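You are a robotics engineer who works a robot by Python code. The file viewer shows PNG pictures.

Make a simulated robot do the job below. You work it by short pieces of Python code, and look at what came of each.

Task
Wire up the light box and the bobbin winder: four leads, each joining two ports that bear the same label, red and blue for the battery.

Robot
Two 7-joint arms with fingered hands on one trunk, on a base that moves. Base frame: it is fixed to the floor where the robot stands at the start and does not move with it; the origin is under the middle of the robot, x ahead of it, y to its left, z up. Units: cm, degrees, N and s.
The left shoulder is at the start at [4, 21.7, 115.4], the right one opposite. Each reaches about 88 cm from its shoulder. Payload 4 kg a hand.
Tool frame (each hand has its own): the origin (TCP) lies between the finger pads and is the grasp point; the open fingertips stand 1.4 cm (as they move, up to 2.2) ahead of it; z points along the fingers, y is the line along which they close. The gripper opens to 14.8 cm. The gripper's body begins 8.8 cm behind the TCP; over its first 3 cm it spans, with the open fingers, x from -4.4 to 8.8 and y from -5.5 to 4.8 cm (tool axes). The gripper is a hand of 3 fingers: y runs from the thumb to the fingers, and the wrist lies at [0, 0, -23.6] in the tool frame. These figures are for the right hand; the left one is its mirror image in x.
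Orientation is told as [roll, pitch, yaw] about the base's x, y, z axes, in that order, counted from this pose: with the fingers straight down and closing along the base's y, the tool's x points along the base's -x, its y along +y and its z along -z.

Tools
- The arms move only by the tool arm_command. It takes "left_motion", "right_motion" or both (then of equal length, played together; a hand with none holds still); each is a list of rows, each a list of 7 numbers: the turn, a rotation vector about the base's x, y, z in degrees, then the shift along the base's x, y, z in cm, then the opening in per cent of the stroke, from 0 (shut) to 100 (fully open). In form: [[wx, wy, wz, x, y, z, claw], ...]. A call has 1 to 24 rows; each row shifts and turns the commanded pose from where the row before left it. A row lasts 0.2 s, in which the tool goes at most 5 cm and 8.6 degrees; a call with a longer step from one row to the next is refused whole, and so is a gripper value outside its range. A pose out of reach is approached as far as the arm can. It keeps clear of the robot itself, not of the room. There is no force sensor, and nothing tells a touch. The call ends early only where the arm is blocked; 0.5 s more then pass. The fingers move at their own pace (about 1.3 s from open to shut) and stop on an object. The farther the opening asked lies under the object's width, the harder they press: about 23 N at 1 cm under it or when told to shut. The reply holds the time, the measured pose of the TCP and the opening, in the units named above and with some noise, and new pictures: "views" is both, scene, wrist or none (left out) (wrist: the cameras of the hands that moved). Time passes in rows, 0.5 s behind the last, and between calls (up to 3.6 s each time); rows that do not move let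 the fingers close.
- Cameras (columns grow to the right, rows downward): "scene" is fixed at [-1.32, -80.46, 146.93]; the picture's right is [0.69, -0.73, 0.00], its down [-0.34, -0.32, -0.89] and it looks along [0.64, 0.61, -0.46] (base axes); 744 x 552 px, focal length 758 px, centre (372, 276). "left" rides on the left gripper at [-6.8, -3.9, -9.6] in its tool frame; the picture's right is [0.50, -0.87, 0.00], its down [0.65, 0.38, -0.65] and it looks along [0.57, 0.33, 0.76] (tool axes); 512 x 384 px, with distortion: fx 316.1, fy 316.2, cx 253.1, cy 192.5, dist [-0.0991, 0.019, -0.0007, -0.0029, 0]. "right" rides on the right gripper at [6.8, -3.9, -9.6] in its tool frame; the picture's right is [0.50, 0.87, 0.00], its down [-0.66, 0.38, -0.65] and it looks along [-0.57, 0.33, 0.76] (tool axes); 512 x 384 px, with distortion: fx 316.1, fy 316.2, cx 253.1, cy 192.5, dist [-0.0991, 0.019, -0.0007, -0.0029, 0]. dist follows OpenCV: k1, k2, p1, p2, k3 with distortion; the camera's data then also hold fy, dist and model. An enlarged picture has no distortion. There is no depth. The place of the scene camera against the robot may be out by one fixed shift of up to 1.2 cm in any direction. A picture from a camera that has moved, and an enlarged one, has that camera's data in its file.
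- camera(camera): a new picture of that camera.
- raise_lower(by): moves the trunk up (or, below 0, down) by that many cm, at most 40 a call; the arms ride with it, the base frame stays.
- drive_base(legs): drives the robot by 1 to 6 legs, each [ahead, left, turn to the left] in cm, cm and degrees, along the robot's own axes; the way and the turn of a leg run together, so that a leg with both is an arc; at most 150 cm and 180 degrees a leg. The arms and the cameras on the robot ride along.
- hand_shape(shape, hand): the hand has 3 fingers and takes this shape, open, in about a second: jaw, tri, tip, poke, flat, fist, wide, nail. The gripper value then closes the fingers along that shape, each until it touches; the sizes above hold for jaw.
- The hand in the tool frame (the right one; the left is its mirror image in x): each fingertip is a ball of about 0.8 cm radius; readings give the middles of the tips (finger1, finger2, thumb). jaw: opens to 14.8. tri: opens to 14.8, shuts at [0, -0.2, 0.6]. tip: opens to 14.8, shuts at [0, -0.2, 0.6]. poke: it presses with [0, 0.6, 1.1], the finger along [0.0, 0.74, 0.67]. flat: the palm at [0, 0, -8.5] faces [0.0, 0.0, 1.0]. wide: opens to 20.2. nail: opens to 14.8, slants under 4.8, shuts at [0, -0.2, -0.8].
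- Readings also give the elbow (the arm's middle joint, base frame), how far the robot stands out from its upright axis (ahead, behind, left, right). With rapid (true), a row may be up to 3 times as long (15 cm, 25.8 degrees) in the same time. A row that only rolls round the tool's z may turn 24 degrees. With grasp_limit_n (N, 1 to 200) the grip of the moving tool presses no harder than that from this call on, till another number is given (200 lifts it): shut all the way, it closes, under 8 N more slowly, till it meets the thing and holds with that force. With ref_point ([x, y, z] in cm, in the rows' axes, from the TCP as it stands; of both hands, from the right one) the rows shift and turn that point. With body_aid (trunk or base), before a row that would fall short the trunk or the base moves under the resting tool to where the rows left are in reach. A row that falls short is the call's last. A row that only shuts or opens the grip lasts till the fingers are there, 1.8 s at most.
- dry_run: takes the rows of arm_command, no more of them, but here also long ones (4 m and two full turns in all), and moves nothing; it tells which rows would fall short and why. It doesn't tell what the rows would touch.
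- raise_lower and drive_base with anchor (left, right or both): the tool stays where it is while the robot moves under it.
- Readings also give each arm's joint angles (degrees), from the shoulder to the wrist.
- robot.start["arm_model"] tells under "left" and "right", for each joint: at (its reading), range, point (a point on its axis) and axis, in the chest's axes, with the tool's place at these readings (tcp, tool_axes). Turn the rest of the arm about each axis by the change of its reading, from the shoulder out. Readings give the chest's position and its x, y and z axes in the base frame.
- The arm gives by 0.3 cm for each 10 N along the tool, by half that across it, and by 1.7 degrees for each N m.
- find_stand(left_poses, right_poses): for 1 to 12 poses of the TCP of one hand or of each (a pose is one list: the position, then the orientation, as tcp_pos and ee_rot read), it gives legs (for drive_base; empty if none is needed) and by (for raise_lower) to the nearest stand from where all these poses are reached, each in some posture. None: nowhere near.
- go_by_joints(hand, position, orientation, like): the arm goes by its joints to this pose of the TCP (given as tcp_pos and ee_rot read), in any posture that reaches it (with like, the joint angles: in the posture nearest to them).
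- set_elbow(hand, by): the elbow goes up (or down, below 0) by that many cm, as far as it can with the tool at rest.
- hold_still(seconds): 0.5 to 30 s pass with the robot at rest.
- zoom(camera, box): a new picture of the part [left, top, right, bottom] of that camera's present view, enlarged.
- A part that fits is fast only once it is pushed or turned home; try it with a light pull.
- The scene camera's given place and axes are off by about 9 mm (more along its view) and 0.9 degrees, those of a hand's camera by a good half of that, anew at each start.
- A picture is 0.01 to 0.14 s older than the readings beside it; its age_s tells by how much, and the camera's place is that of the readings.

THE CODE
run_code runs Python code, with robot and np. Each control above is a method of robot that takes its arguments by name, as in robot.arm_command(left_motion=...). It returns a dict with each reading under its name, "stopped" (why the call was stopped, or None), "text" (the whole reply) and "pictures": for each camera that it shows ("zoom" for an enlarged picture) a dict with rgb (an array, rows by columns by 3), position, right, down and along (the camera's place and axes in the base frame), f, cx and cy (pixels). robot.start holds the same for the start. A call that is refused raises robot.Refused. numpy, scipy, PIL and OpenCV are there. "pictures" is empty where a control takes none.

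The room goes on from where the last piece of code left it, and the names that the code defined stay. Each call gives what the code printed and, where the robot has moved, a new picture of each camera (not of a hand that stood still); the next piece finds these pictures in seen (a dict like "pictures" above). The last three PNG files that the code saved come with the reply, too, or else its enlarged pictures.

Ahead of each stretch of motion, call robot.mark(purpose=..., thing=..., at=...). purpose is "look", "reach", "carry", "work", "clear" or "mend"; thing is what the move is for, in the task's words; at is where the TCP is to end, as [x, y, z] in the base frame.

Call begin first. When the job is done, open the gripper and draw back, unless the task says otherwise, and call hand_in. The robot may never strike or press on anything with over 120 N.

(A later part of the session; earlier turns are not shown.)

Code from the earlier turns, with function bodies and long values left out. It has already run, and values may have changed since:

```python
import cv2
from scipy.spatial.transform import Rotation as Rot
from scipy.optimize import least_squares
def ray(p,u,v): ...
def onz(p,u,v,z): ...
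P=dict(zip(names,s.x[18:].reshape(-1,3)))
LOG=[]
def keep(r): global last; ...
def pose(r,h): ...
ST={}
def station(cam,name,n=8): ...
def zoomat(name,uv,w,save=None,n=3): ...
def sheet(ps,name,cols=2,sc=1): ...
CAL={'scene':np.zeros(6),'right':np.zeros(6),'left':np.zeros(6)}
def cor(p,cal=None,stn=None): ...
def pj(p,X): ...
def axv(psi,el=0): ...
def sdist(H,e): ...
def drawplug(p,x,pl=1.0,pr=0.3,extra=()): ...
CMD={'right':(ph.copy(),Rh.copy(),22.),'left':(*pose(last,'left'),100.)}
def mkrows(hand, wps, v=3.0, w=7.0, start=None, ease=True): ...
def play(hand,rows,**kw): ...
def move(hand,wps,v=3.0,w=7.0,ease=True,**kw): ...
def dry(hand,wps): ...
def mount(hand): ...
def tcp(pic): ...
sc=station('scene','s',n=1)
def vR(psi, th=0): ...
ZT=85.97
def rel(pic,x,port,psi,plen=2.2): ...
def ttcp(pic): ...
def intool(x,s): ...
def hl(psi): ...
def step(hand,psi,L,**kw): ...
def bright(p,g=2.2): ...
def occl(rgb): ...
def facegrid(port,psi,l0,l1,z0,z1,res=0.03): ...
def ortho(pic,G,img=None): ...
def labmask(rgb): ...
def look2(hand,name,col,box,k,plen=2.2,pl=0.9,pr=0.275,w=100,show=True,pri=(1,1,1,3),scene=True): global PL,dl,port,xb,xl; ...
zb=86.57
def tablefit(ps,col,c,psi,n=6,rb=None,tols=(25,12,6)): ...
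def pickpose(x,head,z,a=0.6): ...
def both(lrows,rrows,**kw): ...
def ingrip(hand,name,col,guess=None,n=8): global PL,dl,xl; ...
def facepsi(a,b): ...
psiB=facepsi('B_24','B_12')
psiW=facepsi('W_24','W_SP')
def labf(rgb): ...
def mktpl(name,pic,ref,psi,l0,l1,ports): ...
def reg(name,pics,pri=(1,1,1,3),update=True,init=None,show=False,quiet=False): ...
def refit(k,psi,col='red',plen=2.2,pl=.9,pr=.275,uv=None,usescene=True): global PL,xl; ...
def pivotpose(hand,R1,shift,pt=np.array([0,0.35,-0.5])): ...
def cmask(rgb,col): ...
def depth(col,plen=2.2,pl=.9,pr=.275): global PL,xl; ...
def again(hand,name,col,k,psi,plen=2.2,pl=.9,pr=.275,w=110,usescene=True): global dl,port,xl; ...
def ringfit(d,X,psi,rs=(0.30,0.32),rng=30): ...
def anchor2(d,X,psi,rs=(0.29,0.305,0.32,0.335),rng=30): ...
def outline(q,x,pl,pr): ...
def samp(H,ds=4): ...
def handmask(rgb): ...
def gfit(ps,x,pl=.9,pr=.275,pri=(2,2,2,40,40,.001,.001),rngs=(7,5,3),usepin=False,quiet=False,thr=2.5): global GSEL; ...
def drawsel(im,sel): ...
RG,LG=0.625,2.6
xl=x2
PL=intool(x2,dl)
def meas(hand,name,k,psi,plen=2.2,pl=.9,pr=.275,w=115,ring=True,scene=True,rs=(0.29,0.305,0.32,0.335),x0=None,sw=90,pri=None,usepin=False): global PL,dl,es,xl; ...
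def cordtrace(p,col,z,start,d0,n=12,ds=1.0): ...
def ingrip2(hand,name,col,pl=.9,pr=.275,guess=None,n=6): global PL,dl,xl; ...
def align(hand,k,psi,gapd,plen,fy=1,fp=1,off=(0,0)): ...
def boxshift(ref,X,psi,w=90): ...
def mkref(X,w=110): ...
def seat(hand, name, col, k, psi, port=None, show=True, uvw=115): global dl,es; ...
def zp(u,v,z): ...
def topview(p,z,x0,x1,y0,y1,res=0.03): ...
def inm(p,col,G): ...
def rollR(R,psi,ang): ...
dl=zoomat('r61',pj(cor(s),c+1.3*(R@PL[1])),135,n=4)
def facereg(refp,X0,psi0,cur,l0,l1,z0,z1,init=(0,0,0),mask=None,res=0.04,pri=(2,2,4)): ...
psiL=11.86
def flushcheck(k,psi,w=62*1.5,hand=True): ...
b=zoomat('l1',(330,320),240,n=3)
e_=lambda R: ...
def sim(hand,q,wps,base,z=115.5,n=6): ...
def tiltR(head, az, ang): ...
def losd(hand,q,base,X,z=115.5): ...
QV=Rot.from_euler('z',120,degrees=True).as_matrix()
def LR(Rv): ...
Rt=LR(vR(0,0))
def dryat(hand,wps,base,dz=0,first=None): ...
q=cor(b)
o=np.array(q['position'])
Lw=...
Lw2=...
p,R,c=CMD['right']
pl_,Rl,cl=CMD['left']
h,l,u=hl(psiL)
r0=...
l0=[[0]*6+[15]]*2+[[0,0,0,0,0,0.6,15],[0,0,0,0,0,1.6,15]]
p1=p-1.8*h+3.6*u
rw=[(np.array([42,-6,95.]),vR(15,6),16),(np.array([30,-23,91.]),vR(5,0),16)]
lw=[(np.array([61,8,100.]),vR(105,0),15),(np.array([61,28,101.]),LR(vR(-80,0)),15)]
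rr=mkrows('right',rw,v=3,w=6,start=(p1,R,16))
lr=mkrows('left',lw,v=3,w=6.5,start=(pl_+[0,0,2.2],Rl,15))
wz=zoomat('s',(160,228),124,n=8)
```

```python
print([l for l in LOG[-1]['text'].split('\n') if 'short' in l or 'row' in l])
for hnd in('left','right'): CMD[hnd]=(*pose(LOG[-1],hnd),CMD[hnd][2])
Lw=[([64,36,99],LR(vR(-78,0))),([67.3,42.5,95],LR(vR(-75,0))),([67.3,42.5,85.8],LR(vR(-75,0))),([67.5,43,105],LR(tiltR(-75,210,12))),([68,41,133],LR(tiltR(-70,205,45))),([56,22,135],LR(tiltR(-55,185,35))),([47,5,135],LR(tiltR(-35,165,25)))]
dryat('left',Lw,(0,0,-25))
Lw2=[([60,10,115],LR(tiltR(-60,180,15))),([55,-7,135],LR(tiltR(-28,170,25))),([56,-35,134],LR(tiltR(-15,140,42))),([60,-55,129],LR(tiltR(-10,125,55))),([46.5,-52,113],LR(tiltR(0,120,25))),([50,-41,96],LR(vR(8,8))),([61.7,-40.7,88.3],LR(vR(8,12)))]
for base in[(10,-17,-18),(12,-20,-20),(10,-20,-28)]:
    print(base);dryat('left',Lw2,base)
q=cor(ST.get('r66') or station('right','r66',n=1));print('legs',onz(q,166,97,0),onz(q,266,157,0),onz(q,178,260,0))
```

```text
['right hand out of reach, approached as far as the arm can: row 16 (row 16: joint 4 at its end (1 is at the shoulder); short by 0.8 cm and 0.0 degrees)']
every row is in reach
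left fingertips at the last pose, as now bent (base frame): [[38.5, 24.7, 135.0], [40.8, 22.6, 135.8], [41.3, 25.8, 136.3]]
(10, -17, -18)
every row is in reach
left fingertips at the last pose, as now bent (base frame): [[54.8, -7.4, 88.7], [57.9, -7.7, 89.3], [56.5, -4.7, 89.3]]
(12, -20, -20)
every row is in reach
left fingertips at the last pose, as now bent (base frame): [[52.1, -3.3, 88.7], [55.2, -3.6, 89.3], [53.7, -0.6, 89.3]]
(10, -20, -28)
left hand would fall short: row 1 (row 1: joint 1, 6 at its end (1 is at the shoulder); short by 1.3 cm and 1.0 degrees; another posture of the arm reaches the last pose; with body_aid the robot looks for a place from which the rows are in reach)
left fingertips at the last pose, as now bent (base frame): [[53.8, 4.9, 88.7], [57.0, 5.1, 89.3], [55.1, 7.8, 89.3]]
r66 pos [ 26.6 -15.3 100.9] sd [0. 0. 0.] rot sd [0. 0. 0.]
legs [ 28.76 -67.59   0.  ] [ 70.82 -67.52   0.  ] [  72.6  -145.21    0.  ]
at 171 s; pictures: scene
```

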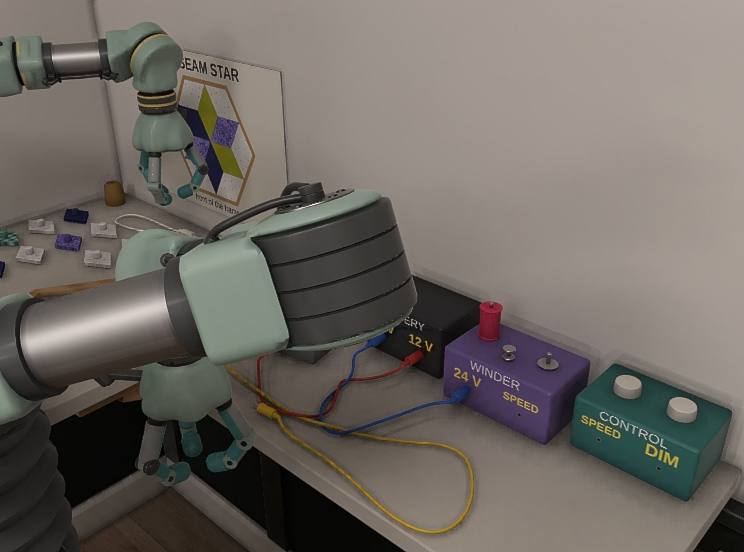

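```python
robot.mark(purpose='reach',thing='white lead',at=[67.3,42.5,85.8])
r=keep(robot.drive_base(legs=[[0,0,-25]],anchor='left'));print(r['text'])
for hnd in('left','right'): CMD[hnd]=(*pose(r,hnd),CMD[hnd][2])
s2=robot.camera(camera='scene')['pictures']['scene'];print(s2['position'],s2['along'],sc['position'],sc['along'])
wz=zoomat('s',(160,235),124,n=8);sheet([bright(wz,1.3)],'b',cols=1,sc=1.6)
```

```text
time_s: 174.7
left_tcp_pos: [60.94, 27.08, 100.93]
left_ee_rot: [0.0, 0.0, 67.1]
left_grip_width: 2.13
left_shape: nail
left_fingertips: [[-1.53, 0.88, -0.78], [1.6, 0.9, -0.77], [-0.01, -1.91, -0.8]]
left_joint angles: [119.2, 72.6, -110.7, 91.4, -122.2, 119.6, -20.9]
left_elbow: [38.27, 43.18, 120.72]
right_tcp_pos: [19.35, -32.59, 91.51]
right_ee_rot: [0.3, 0.1, -109.1]
right_grip_width: 2.27
right_shape: nail
right_fingertips: [[1.71, 0.98, -0.77], [-1.68, 1.02, -0.82], [0.03, -1.92, -0.81]]
right_joint angles: [117.1, 48.4, -124.4, 144.4, 112.0, -80.2, 107.8]
right_elbow: [5.4, -54.77, 125.49]
trunk travel left (down, up): [-32.2, 18.3]
robot x, y, heading: [0.03, -0.01, -25.0]
stands out: [51.1, 27.6, 62.3, 54.8]
chest position: [0.35, -0.07, 115.13]
chest axes: [[0.9069, -0.4213, -0.0035], [0.4213, 0.9069, -0.0009], [0.0035, -0.0007, 1.0]]
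[ -1.32 -80.46 146.93] [ 0.64  0.61 -0.46] [ -1.32 -80.46 146.93] [ 0.64  0.61 -0.46]
at 175 s; pictures: scene, right, b.png
```

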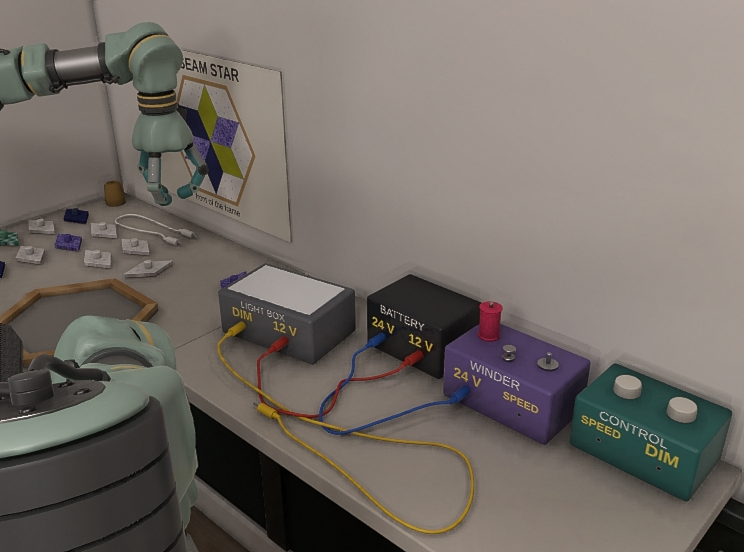

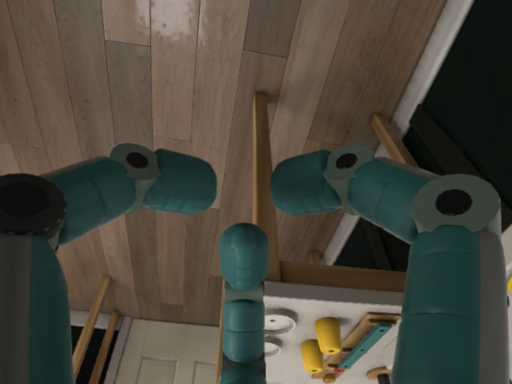

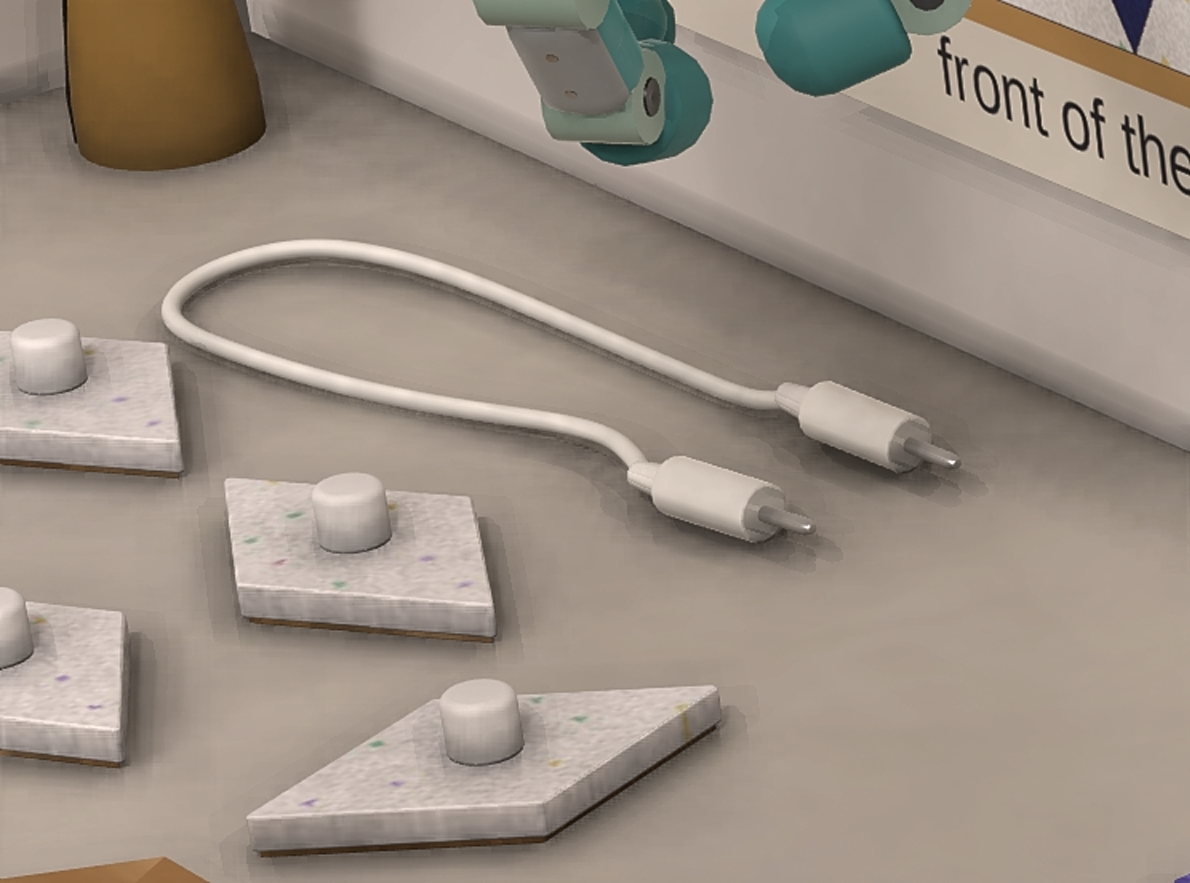

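```python
ims=[]
for k,psi in(('LB_DIM',psiL),('LB_12',psiL),('B_24',psiB),('B_12',psiB),('W_24',psiW)):
    x=np.r_[P[k]-1.3*axv(psi),psi,0,LG,RG];z_=zoomat('s',pj(cor(sc),x[:3]),124,n=6);x1=gfit([z_],x,pri=(.3,.3,.01,2,2,.001,.001),rngs=(7,4,3),quiet=True);print(k,end=' ');rel(z_,x1,P[k],psi,1.3)
    uv=np.int32(pj(cor(z_),x[:3]));ims.append(bright(z_,1.7)['rgb'][uv[1]-90:uv[1]+90,uv[0]-110:uv[0]+110])
sheet(ims,'a',cols=3,sc=2.2)
refWz=zoomat('s',(505,400),124,n=8);refCz=zoomat('s',(630,440),124,n=8)
b_=ringfit(refWz,P['W_SP'],psiW,rs=(.25,.265));print('W_SP',b_,pj(cor(refWz),P['W_SP']))
for k,X in(('C_SP',[67.7,-50.1,88.95]),('C_DIM',[67.8,-57.5,88.95])):
    b_=ringfit(refCz,np.array(X),0.8,rs=(.25,.265));P[k]=onz(cor(refCz),*b_[2],88.95);print(k,b_,P[k])
q=cor(wz);W1=onz(q,718/1.6,500/1.6,zb);W2=onz(q,865/1.6,427/1.6,zb)
w1=gfit([wz],np.r_[W1,-84,0,LG,.62],1.35,.18,pri=(1,1,.001,30,.01,.001,.001),rngs=(8,5,3),usepin=True);w2=gfit([wz],np.r_[W2,-84,0,LG,.62],1.35,.18,pri=(1,1,.001,30,.01,.001,.001),rngs=(8,5,3),usepin=True)
im=drawplug(wz,w1,1.35,.18);q_=dict(wz);q_['rgb']=im;im=drawplug(q_,w2,1.35,.18)
sheet([im[200:400,340:640]],'b',cols=1,sc=3)
sheet([topview(wz,86.2,54,78,32,62,res=.03)],'c',cols=1)
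```

```text
LB_DIM tip rel port: ahead 0.06 left 0.12 up -0.02 | yaw -0.1 pitch -0.9
LB_12 tip rel port: ahead 0.07 left 0.09 up -0.01 | yaw -0.1 pitch -0.6
B_24 tip rel port: ahead 0.02 left 0.01 up -0.01 | yaw 1.2 pitch -0.3
B_12 tip rel port: ahead 0.05 left 0.03 up -0.01 | yaw -0.2 pitch -0.6
W_24 tip rel port: ahead 0.09 left 0.04 up 0.01 | yaw 1.0 pitch 0.3
W_SP (np.float32(28.98191), 0.265, array([456.51, 364.27])) [458.2  367.58]
C_SP (np.float32(30.0), 0.265, array([183.31, 274.06])) [ 67.57 -50.11  88.95]
C_DIM (np.float32(30.0), 0.265, array([544.88, 447.2 ])) [ 67.67 -57.49  88.95]
gfit [67.69 40.1  86.57] psi -79.4 el 0.0 L 2.60 r 0.620 n [(41, 8)] med 0.23
gfit [71.75 40.77 86.57] psi -85.3 el -0.0 L 2.60 r 0.620 n [(39, 9)] med 0.27
at 175 s; pictures: a.png, b.png, c.png
```

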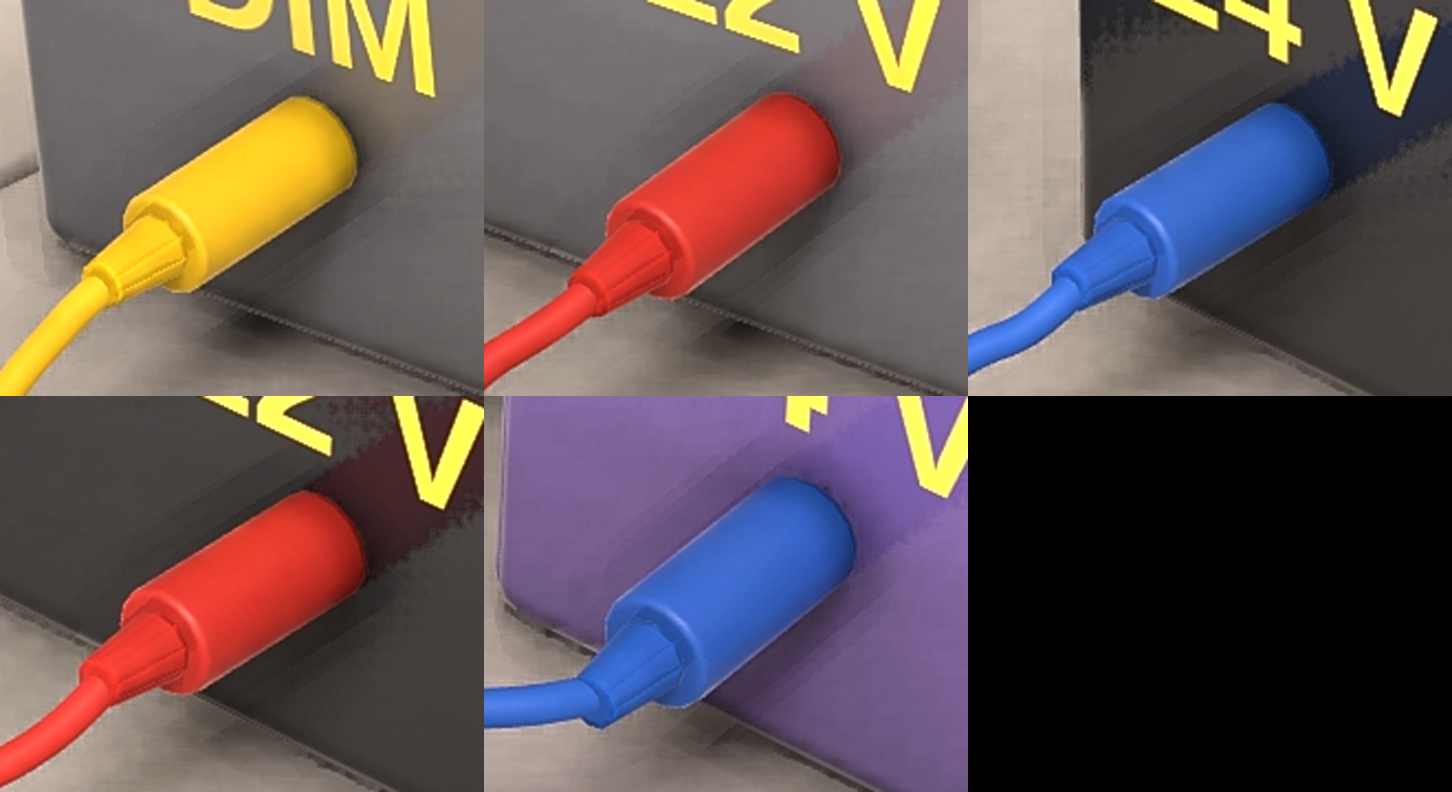

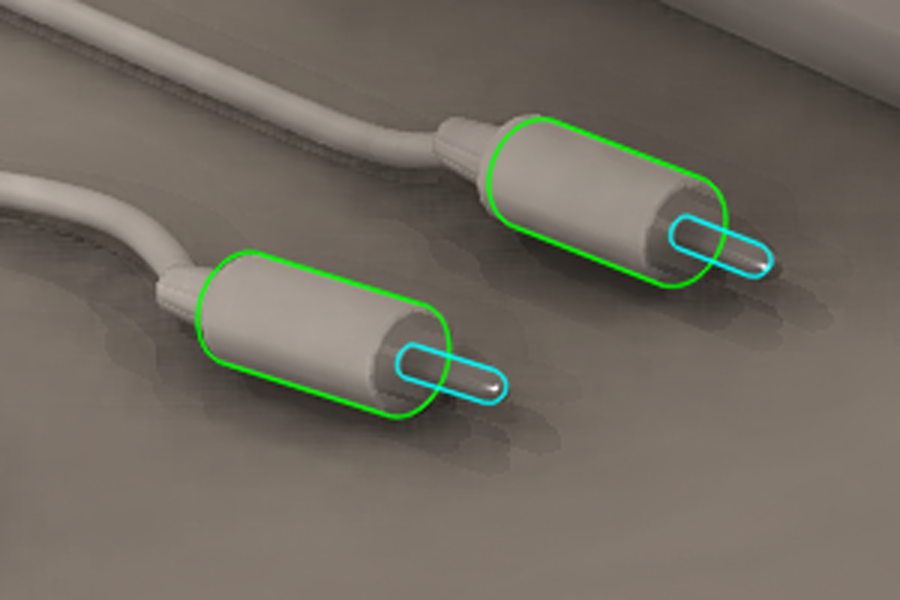

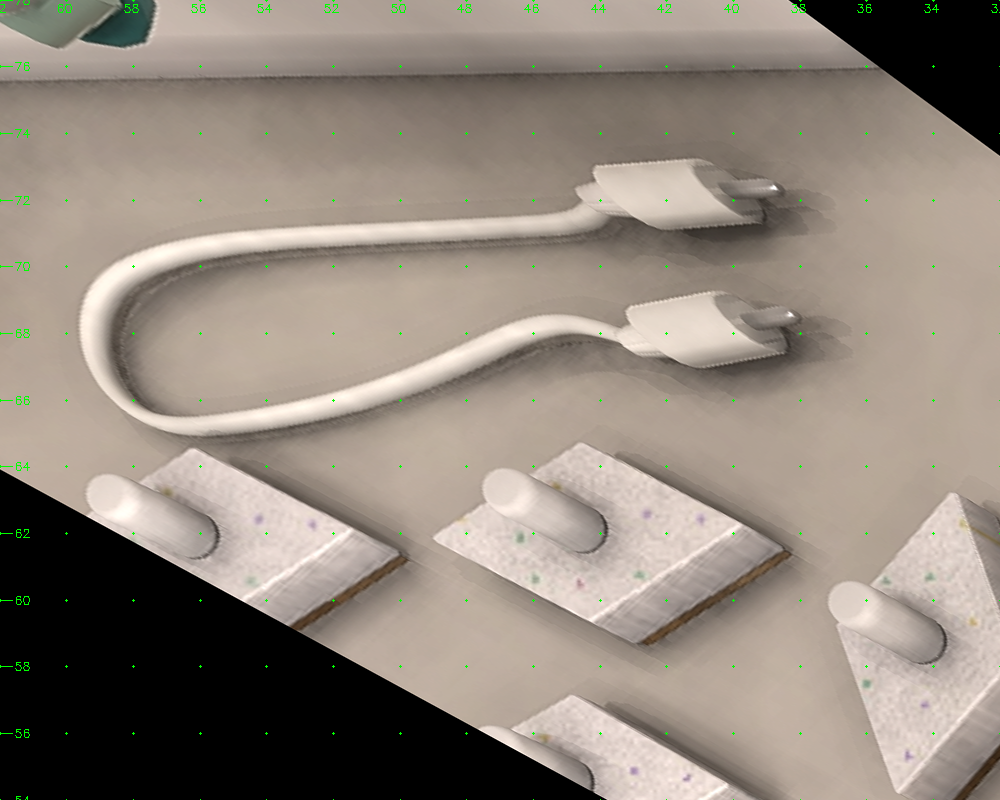

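```python
sL=station('left','l2',n=4);sR=station('right','r67',n=4)
def hub(name,uv,w=86):
    z=zoomat(name,uv,w,n=3);s=ST[name];d=ray(s,*uv)[1];c=np.array(pj(z,np.array(s['position'])+10*d))
    g=cv2.GaussianBlur(z['rgb'].astype(np.float32).mean(2),(0,0),1.5);ci=np.int32(c);v=g[ci[1],ci[0]]
    m=(g<v+14).astype(np.uint8);n,lab=cv2.connectedComponents(m);m=(lab==lab[ci[1],ci[0]]).astype(np.uint8)
    cs=max(cv2.findContours(m,cv2.RETR_EXTERNAL,cv2.CHAIN_APPROX_NONE)[0],key=len);el=cv2.fitEllipse(cs);im=z['rgb'].copy();cv2.ellipse(im,el,(0,255,0),1)
    return z,np.array(el[0]),max(el[1]),im
HR={k:hub('r67',uv) for k,uv in dict(thJ1=(136,160),f1J1=(346,161),f1J2=(453,202)).items()}
HL={k:hub('l2',uv) for k,uv in dict(thJ1=(350,150),f1J1=(143,149),f1J2=(23,183)).items()}
for k in HR: print(k,HR[k][1],round(HR[k][2]/HR[k][0]['f'],4),HL[k][1],round(HL[k][2]/HL[k][0]['f'],4))
sheet([HR[k][3] for k in HR]+[HL[k][3] for k in HL],'a',cols=3,sc=0.9)
print(CAL)
```

```text
l2 pos [ 67.34  31.78 110.61] sd [0. 0. 0.] rot sd [0. 0. 0.]
r67 pos [ 17.72 -24.92 100.92] sd [0. 0. 0.] rot sd [0. 0. 0.]
thJ1 [267.02 201.94] 0.076 [256.42 195.2 ] 0.0784
f1J1 [254.69 199.32] 0.072 [256.67 199.51] 0.0783
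f1J2 [252.66 197.04] 0.1301 [137.21 200.21] 0.1453
{'scene': array([-0.73, -0.59, -0.07, -0.3 ,  0.48, -0.26]), 'right': array([ 0.35, -0.59,  0.14, -0.06,  0.23, -0.01]), 'left': array([ 0.28, -0.02,  0.1 ,  0.01, -0.21, -0.12])}
at 175 s; pictures: a.png
```

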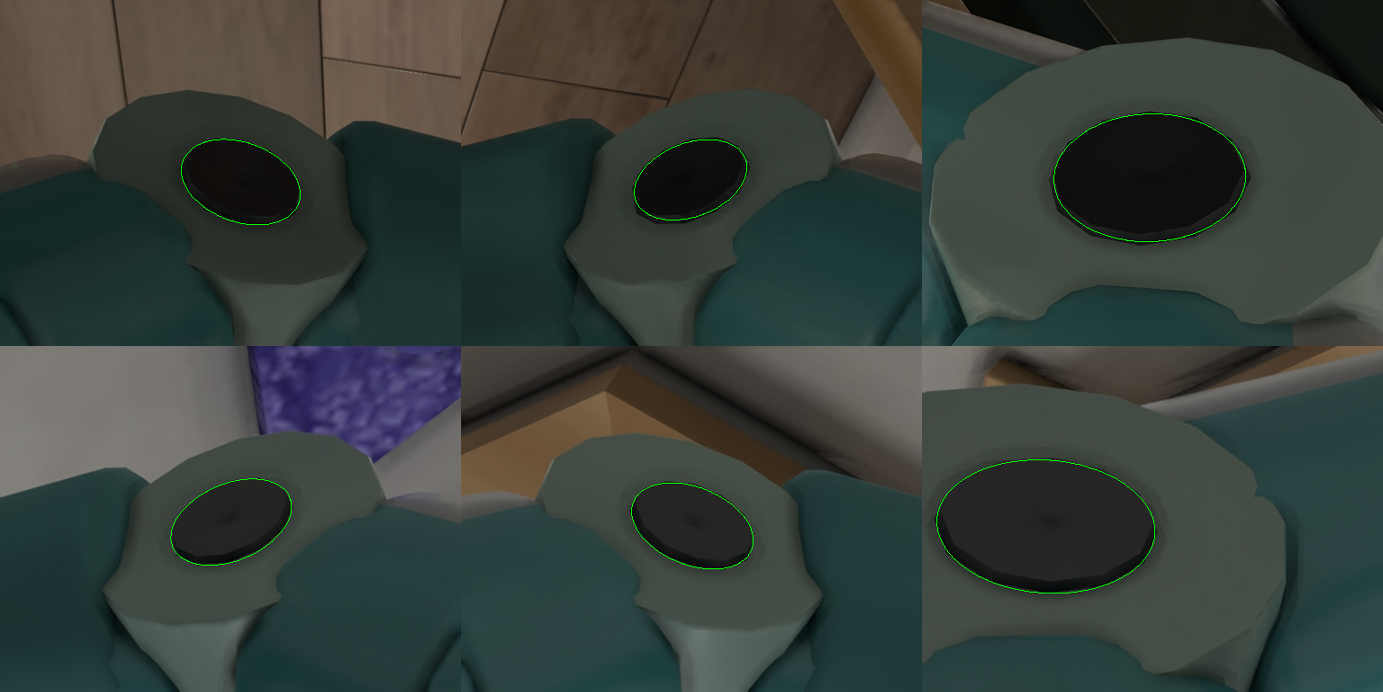

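```python
def toolray(z,uv,cal=None):
    z=dict(z);z['st']=None;p,R=tcp(z);o,d=ray(cor(z,cal=cal),*uv);return R.T@(o-p),R.T@d
XR={}
tipR=np.array(last['right_fingertips']);tipL=np.array(last['left_fingertips'])
for k,(z,c,sz,_) in HR.items():
    o,d=toolray(z,c);u=np.array([0,-1.,0]) if k[:2]=='th' else np.array([.866,.5,0]);n=np.cross(u,[0,0,1.]);n*=np.sign(n@o)
    w=0.85 if k[2:]=='J1' else 0.9;t=(w-n@o)/(n@d);X=o+t*d
    dr=(np.linalg.norm(tipL[2,:2])-np.linalg.norm(tipR[2,:2])) if k[:2]=='th' else (np.linalg.norm(tipL[0,:2])-np.linalg.norm(tipR[0,:2]))
    XR[k]=(X+u*dr*(1 if k[2:]=='J1' else .5))*[-1,1,1];print(k,X,'radial %.2f'%(X@u),'dist %.2f'%t,'dr %.2f'%dr)
c0=CAL['left'].copy()
def f(c):
    cal=dict(CAL);cal['left']=c;r=[(c-c0)/[.4,.4,.4,.25,.25,.25]]
    for k,(z,uv,sz,_) in HL.items():
        o,d=toolray(z,uv,cal);v=XR[k]-o;r.append((v-d*(v@d))/0.04)
    return np.concatenate(r)
s_=least_squares(f,c0);print(s_.x,s_.fun[6:].round(1))
CAL['left']=s_.x
```

```text
thJ1 [ 0.85 -4.15 -1.37] radial 4.15 dist 10.07 dr -0.01
f1J1 [ 3.98  1.31 -1.37] radial 4.10 dist 9.84 dr -0.21
f1J2 [ 5.59  2.19 -4.27] radial 5.94 dist 7.88 dr -0.21
[ 0.26 -0.2   0.36 -0.07 -0.24  0.18] [-1.3 -0.3  1.   0.8 -0.2 -0.1  0.5  0.5 -0.8]
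at 175 s; pictures: none, as the robot has not moved
```

```python
head=-72;Rv=rollR(vR(head,0),head,8);g=pickpose(w1,head,86.0,0.85)
dry('left',[(g+[0,0,8.3],LR(Rv),14),(g,LR(Rv),14)])
robot.mark(purpose='reach',thing='white lead',at=list(map(float,g)))
move('left',[(np.array([65,38,98.5]),LR(rollR(vR(head-3,0),head,5)),15),(g+[0,0,8.3],LR(Rv),14)],v=2.6,w=6)
s=station('left','l3',n=2)
dA=zoomat('l3',pj(cor(s),np.array([68.5,41,zb])),170,n=4)
im=drawplug(bright(dA,1.2),w1,1.35,.18);q_=dict(dA);q_['rgb']=im;im=drawplug(q_,w2,1.35,.18)
sheet([im],'a',cols=1,sc=2)
```

```text
every row is in reach
left fingertips at the last pose, as now bent (base frame): [[66.5, 44.5, 86.8], [65.8, 41.4, 86.6], [68.9, 42.3, 87.0]]
t 177.8 stopped None [67.05, 42.73, 94.37] [-7.1, -4.2, 77.9] w 2.13 [[-1.53, 0.88, -0.78], [1.6, 0.9, -0.77], [-0.01, -1.91, -0.8]] q [109.8, 79.8, -109.6, 71.1, -122.5, 101.1, -27.7] el [35.92, 46.34, 117.13] chest [0.36, -0.02, 115.13]
  meas-cmd [-0.04 -0.14  0.07] [ 0.17 -0.2  -0.35]
l3 pos [ 71.    48.2  104.77] sd [0. 0. 0.] rot sd [0. 0. 0.]
at 178 s; pictures: scene, left, a.png
```

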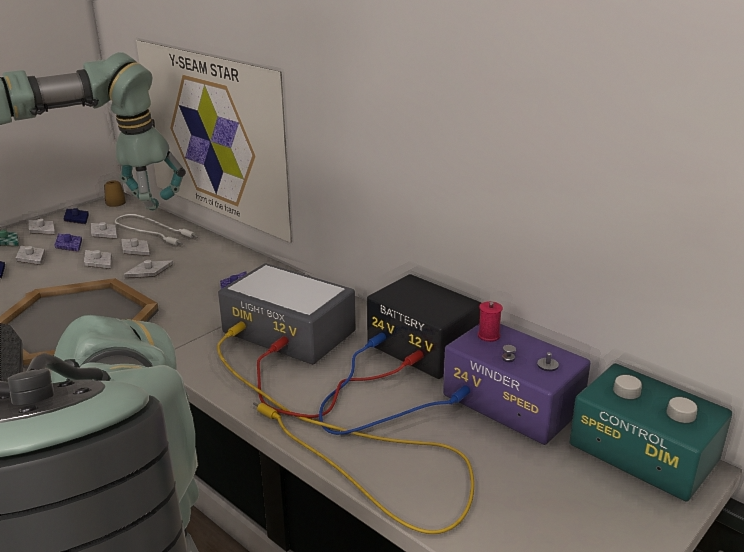

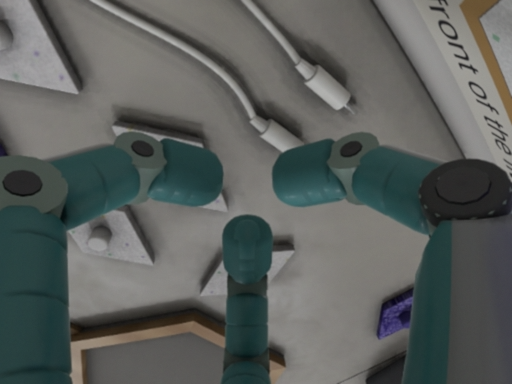

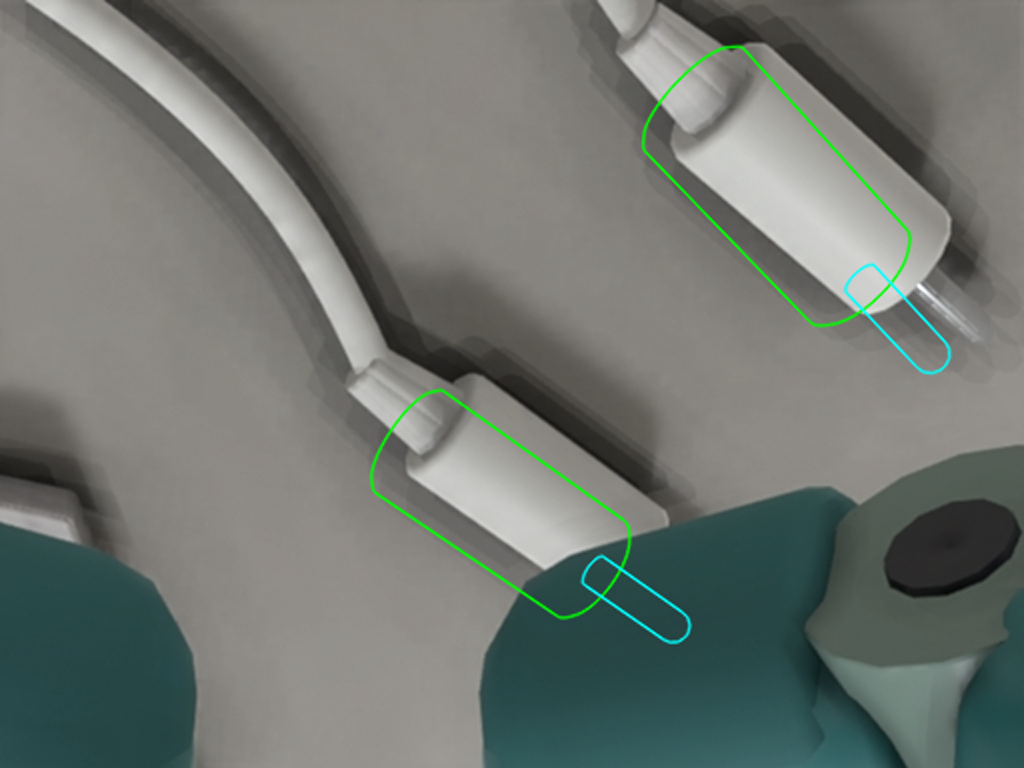

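```python
q=cor(dA);T=onz(q,368/2,372/2,zb);F=onz(q,620/2,548/2,zb);print(T,F)
a=F-T;ps_=np.degrees(np.arctan2(a[1],a[0]))
w1h=gfit([dA],np.r_[T+2.33*axv(ps_),ps_,0,LG,.62],1.35,.18,pri=(1,1,.001,30,.01,.001,.001),rngs=(8,5,3))
x_=gfit([dA,wz],w1h,1.35,.18,pri=(1,1,1,30,.01,.001,.001),rngs=(10,6,3))
print('tail',w1h[:3]-2.33*axv(w1h[3]))
head=w1h[3]+7;Rv=rollR(vR(head,0),head,8);lft=hl(head)[1]
g=pickpose(w1h,head,85.98,0.85)+0.11*lft+[0.03,0.12,0];print(g)
move('left',[(g+[0,0,2.0],LR(Rv),14)],v=1.6,w=6)
s=station('left','l4',n=2)
dA=zoomat('l4',(262,185),200,n=3)
sheet([drawplug(bright(dA,1.2),w1h,1.35,.18,[w1h[:3]-2.33*axv(w1h[3])]),bright(zoomat('s',(165,225),90,n=3),1.3)],'a',sc=1.3)
```

```text
[67.66 42.15 86.57] [68.3  38.82 86.57]
gfit [68.07 39.99 86.57] psi -79.6 el -0.0 L 2.60 r 0.620 n [(51, 0)] med 0.18
gfit [68.03 39.92 86.36] psi -79.3 el -0.0 L 2.60 r 0.620 n [(51, 0), (33, 0)] med 0.42
tail [67.65 42.28 86.57]
[67.61 42.91 85.98]
t 179.4 stopped None [67.78, 42.76, 88.08] [-6.9, -3.9, 77.6] w 2.13 [[-1.53, 0.88, -0.78], [1.6, 0.9, -0.77], [-0.01, -1.91, -0.8]] q [98.8, 78.3, -109.2, 68.4, -114.6, 87.9, -23.3] el [36.96, 45.88, 115.94] chest [0.37, -0.02, 115.13]
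  meas-cmd [ 0.17 -0.15  0.1 ] [-0.08  0.06 -0.04]
l4 pos [71.73 48.14 98.56] sd [0. 0. 0.] rot sd [0. 0. 0.]
at 179 s; pictures: scene, left, a.png
```

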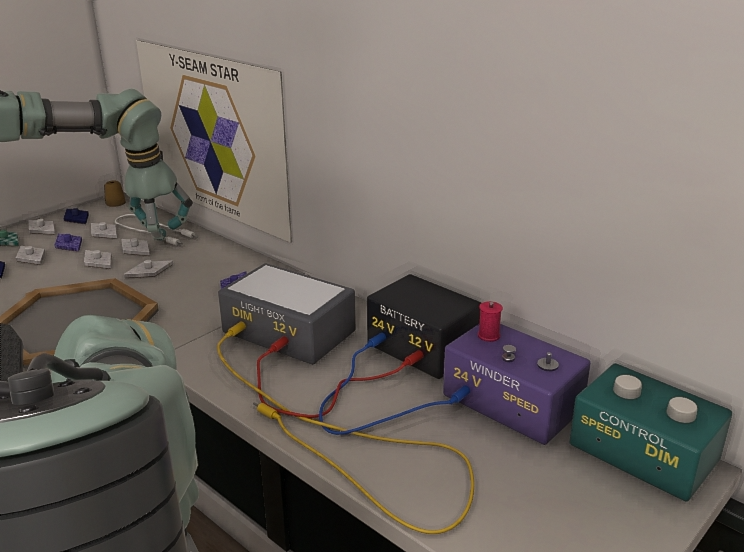

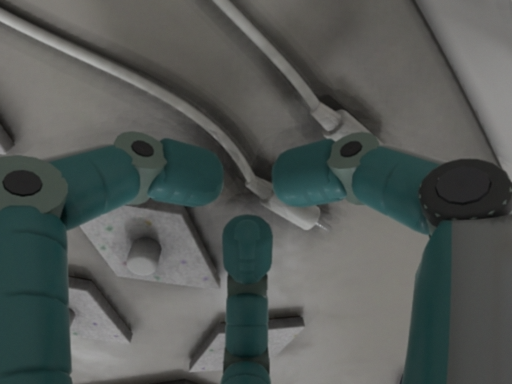

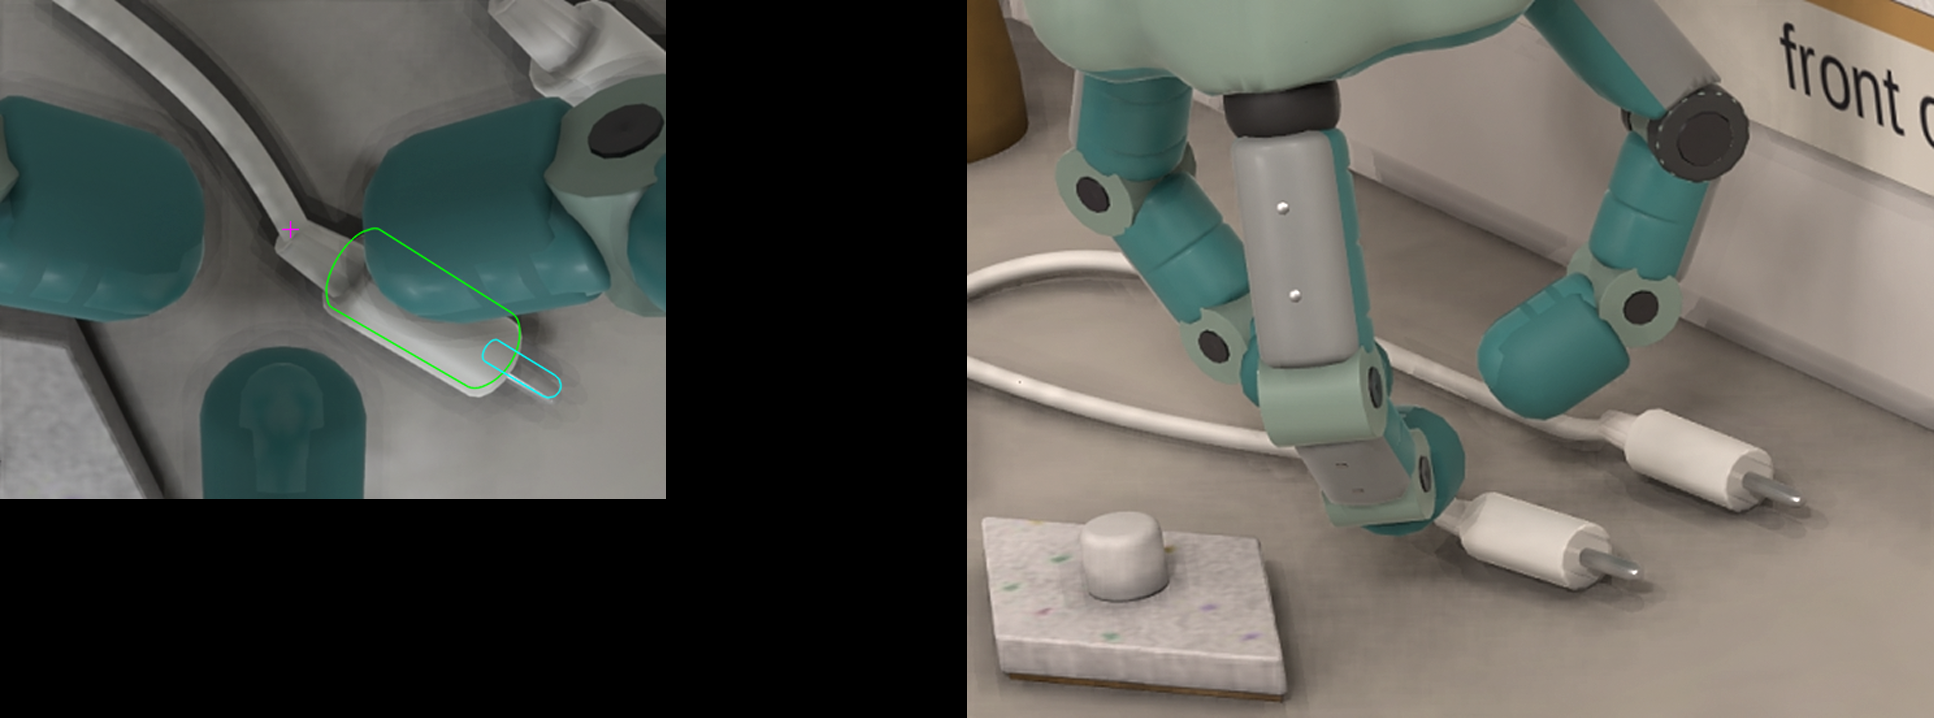

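```python
x_=gfit([dA],w1h-np.r_[0.1,0.05,0.15,0,0,0,0],1.35,.18,pri=(1,1,.001,5,.01,.001,.001),rngs=(8,5,3))
T=onz(cor(dA),291/1.3,236/1.3,86.42);pt,_=tcp(ST['l4']);print(T,x_[:3]-2.33*axv(x_[3]),pt)
want=pickpose(x_,head,0,0.85)+0.11*lft;d=(want-pt);d[2]=0;print(d)
g=CMD['left'][0]+d;g[2]=85.8
move('left',[(g+[0,0,1.2],LR(Rv),14),(g,LR(Rv),14)],v=0.6,w=5,ease=False)
s=station('left','l5',n=1)
sheet([bright(zoomat('l5',(262,190),220,n=2),1.2),bright(zoomat('s',(165,228),90,n=3),1.3)],'a',sc=1.3)
```

```text
gfit [67.92 39.71 86.42] psi -79.7 el 0.0 L 2.60 r 0.620 n [(43, 0)] med 0.05
[67.53 42.12 86.42] [67.51 42.   86.42] [67.76 42.8  88.1 ]
[-0.32 -0.28  0.  ]
t 180.6 stopped None [67.34, 42.36, 86.09] [-7.0, -3.9, 77.7] w 2.15 [[-1.53, 0.88, -0.78], [1.53, 0.87, -0.89], [-0.01, -1.91, -0.8]] q [95.7, 78.5, -109.0, 69.4, -112.9, 84.1, -20.8] el [36.72, 45.77, 115.37] chest [0.27, -0.06, 115.13]
  meas-cmd [ 0.04 -0.28  0.29] [-0.1  -0.04  0.05]
l5 pos [71.27 47.85 96.51] sd [0. 0. 0.] rot sd [0. 0. 0.]
at 181 s; pictures: scene, left, a.png
```

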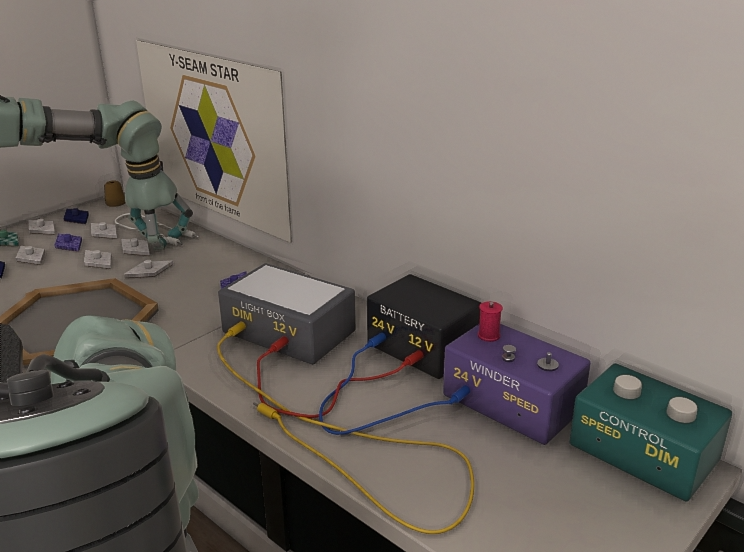

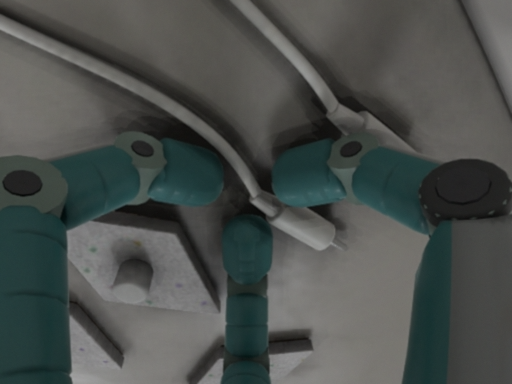

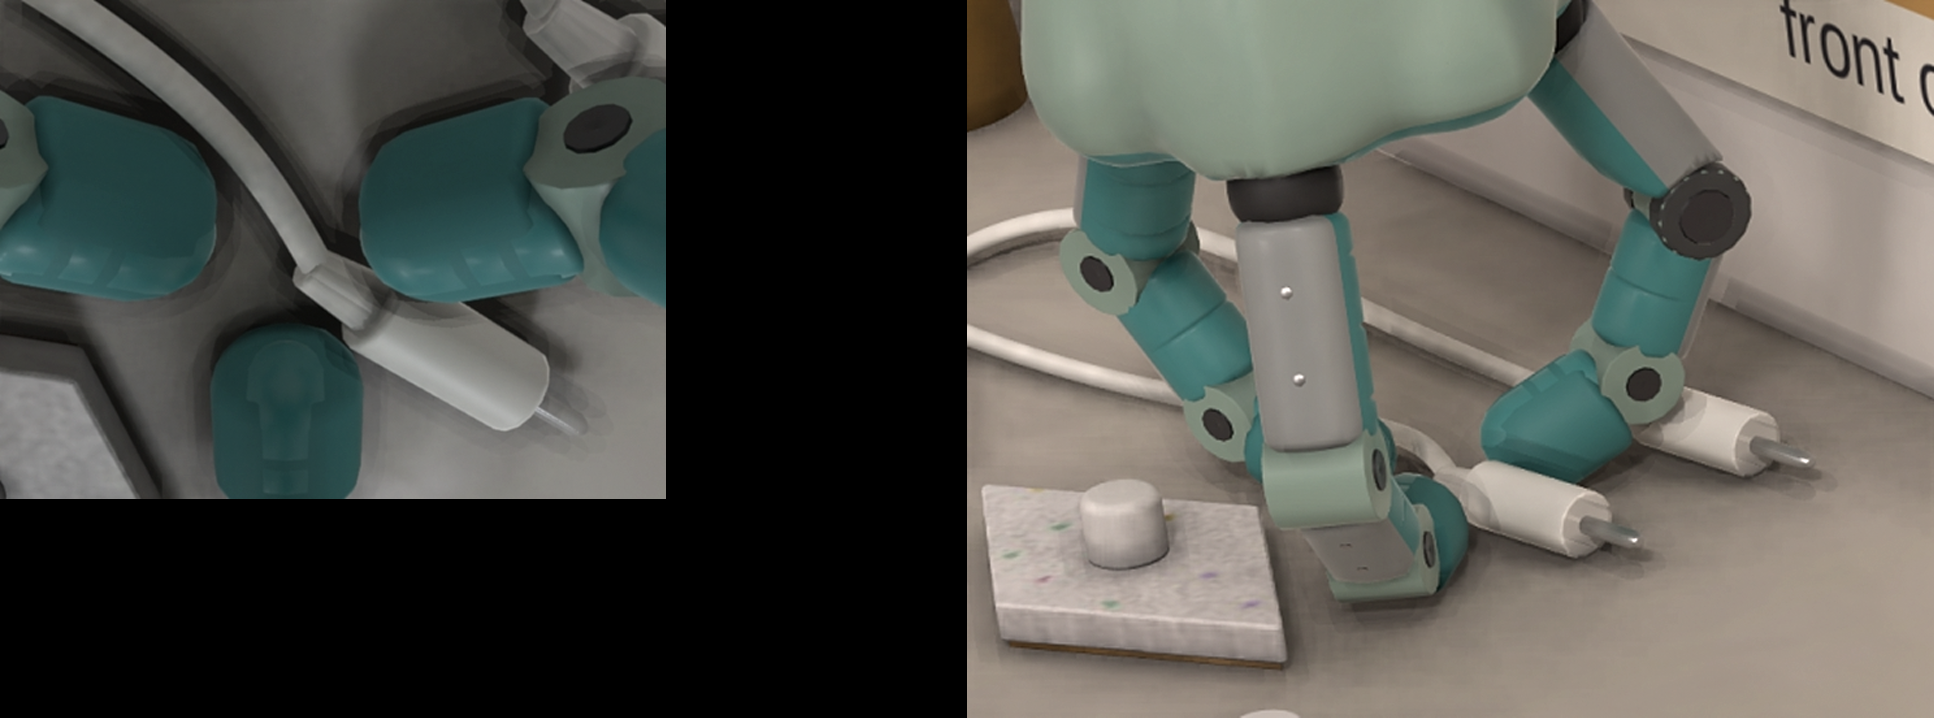

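```python
play('left',[[0,0,0,0,0,0,0]]*4,grasp_limit_n=5)
robot.mark(purpose='carry',thing='white lead',at=[58.5,-40.7,88.5])
step('left',0,[(0,0,.5),(0,0,.7),(0,0,.8),(0,0,.8),(0,0,.6)])
def whitemask(rgb):
    f=cv2.GaussianBlur(rgb,(0,0),0.7).astype(float);return f.min(2)
def gmulti(ps,x0,pl,pr,n=10,spread=(.3,8,8),pri=(2,2,2,40,40,.001,.001)):
    rs=np.random.RandomState(0);best=None
    for i in range(n):
        x=np.array(x0,float);k=i>0;x[:3]+=k*rs.normal(size=3)*spread[0];x[3]+=k*rs.normal()*spread[1];x[4]+=k*rs.normal()*spread[2]
        try: x=gfit(ps,x,pl,pr,pri=pri,rngs=(22,12,6,3),quiet=True)
        except Exception as e_: continue
        sc_=sum((np.abs(sdist(outline(cor(p),x,pl,pr)[0],g_[0]))<0.7).sum() for p,g_ in zip(ps,GSEL) if len(g_[0]))
        if best is None or sc_>best[0]:best=(sc_,x)
    print('gmulti',best[0]);return gfit(ps,best[1],pl,pr,pri=pri,rngs=(4,3))
def ingrip3(hand,name,pl=1.35,pr=.18,guess=None):
    global PL,xl,dl
    s=station(hand,name,n=1);p,R=tcp(s);Q=QV.T if hand=='left' else np.eye(3)
    g=guess or (Q@np.array([-.5,2.9,0.0]),Q@np.array([-.14,.98,.13]))
    a=R@g[1];c=p+R@g[0];dl=zoomat(name,pj(cor(s),c+0.6*a),125,n=4)
    xl=gmulti([dl],np.r_[c,np.degrees(np.arctan2(a[1],a[0])),np.degrees(np.arcsin(a[2])),LG,.618],pl,pr)
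    PL=intool(xl,s);c,a=Q.T@PL[0],Q.T@PL[1];print('virtual',c,'yaw in grip %.1f sag %.1f'%(np.degrees(np.arctan2(-a[0],a[1])),np.degrees(np.arcsin(a[2]))))
    return drawsel(drawplug(bright(dl,1.2),xl,pl,pr),GSEL[0])
im=ingrip3('left','l6');sheet([im,drawplug(bright(zoomat('s',(165,222),90,n=3),1.3),xl,1.35,.18)],'a',sc=1.3)
```

```text
t 182.5 stopped None [67.41, 42.59, 85.98] [-7.0, -3.9, 77.7] w 0.52 [[-0.42, 0.27, -0.88], [0.96, 0.39, -0.96], [0.01, -1.25, -0.76]] q [95.5, 78.5, -109.0, 69.2, -112.8, 83.9, -20.8] el [36.74, 45.72, 115.16] chest [0.35, -0.01, 114.98]
  meas-cmd [ 0.11 -0.05  0.18] [-0.1  -0.04  0.05]
t 184.1 stopped None [67.31, 42.46, 89.24] [-6.9, -3.9, 77.7] w 0.46 [[-0.48, 0.19, -0.86], [0.73, 0.48, -0.97], [0.01, -1.25, -0.76]] q [100.2, 79.3, -108.1, 70.4, -117.0, 90.9, -23.4] el [36.37, 46.15, 115.8] chest [0.37, 0.01, 114.98]
  meas-cmd [ 0.01 -0.18  0.04] [-0.08  0.06  0.06]
l6 pos [71.28 47.89 99.71] sd [0. 0. 0.] rot sd [0. 0. 0.]
gmulti 68
gfit [67.85 39.83 89.86] psi -83.7 el -3.7 L 2.60 r 0.618 n [(71, 0)] med 0.21
tool: centre [ 2.48 -1.21 -0.64] axis [ 0.95 -0.32  0.04] tail [ 0.27 -0.47 -0.73] pin tip [ 4.56 -1.91 -0.57]
virtual [-0.19  2.75 -0.64] yaw in grip 11.4 sag 2.0
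at 184 s; pictures: scene, left, a.png
```

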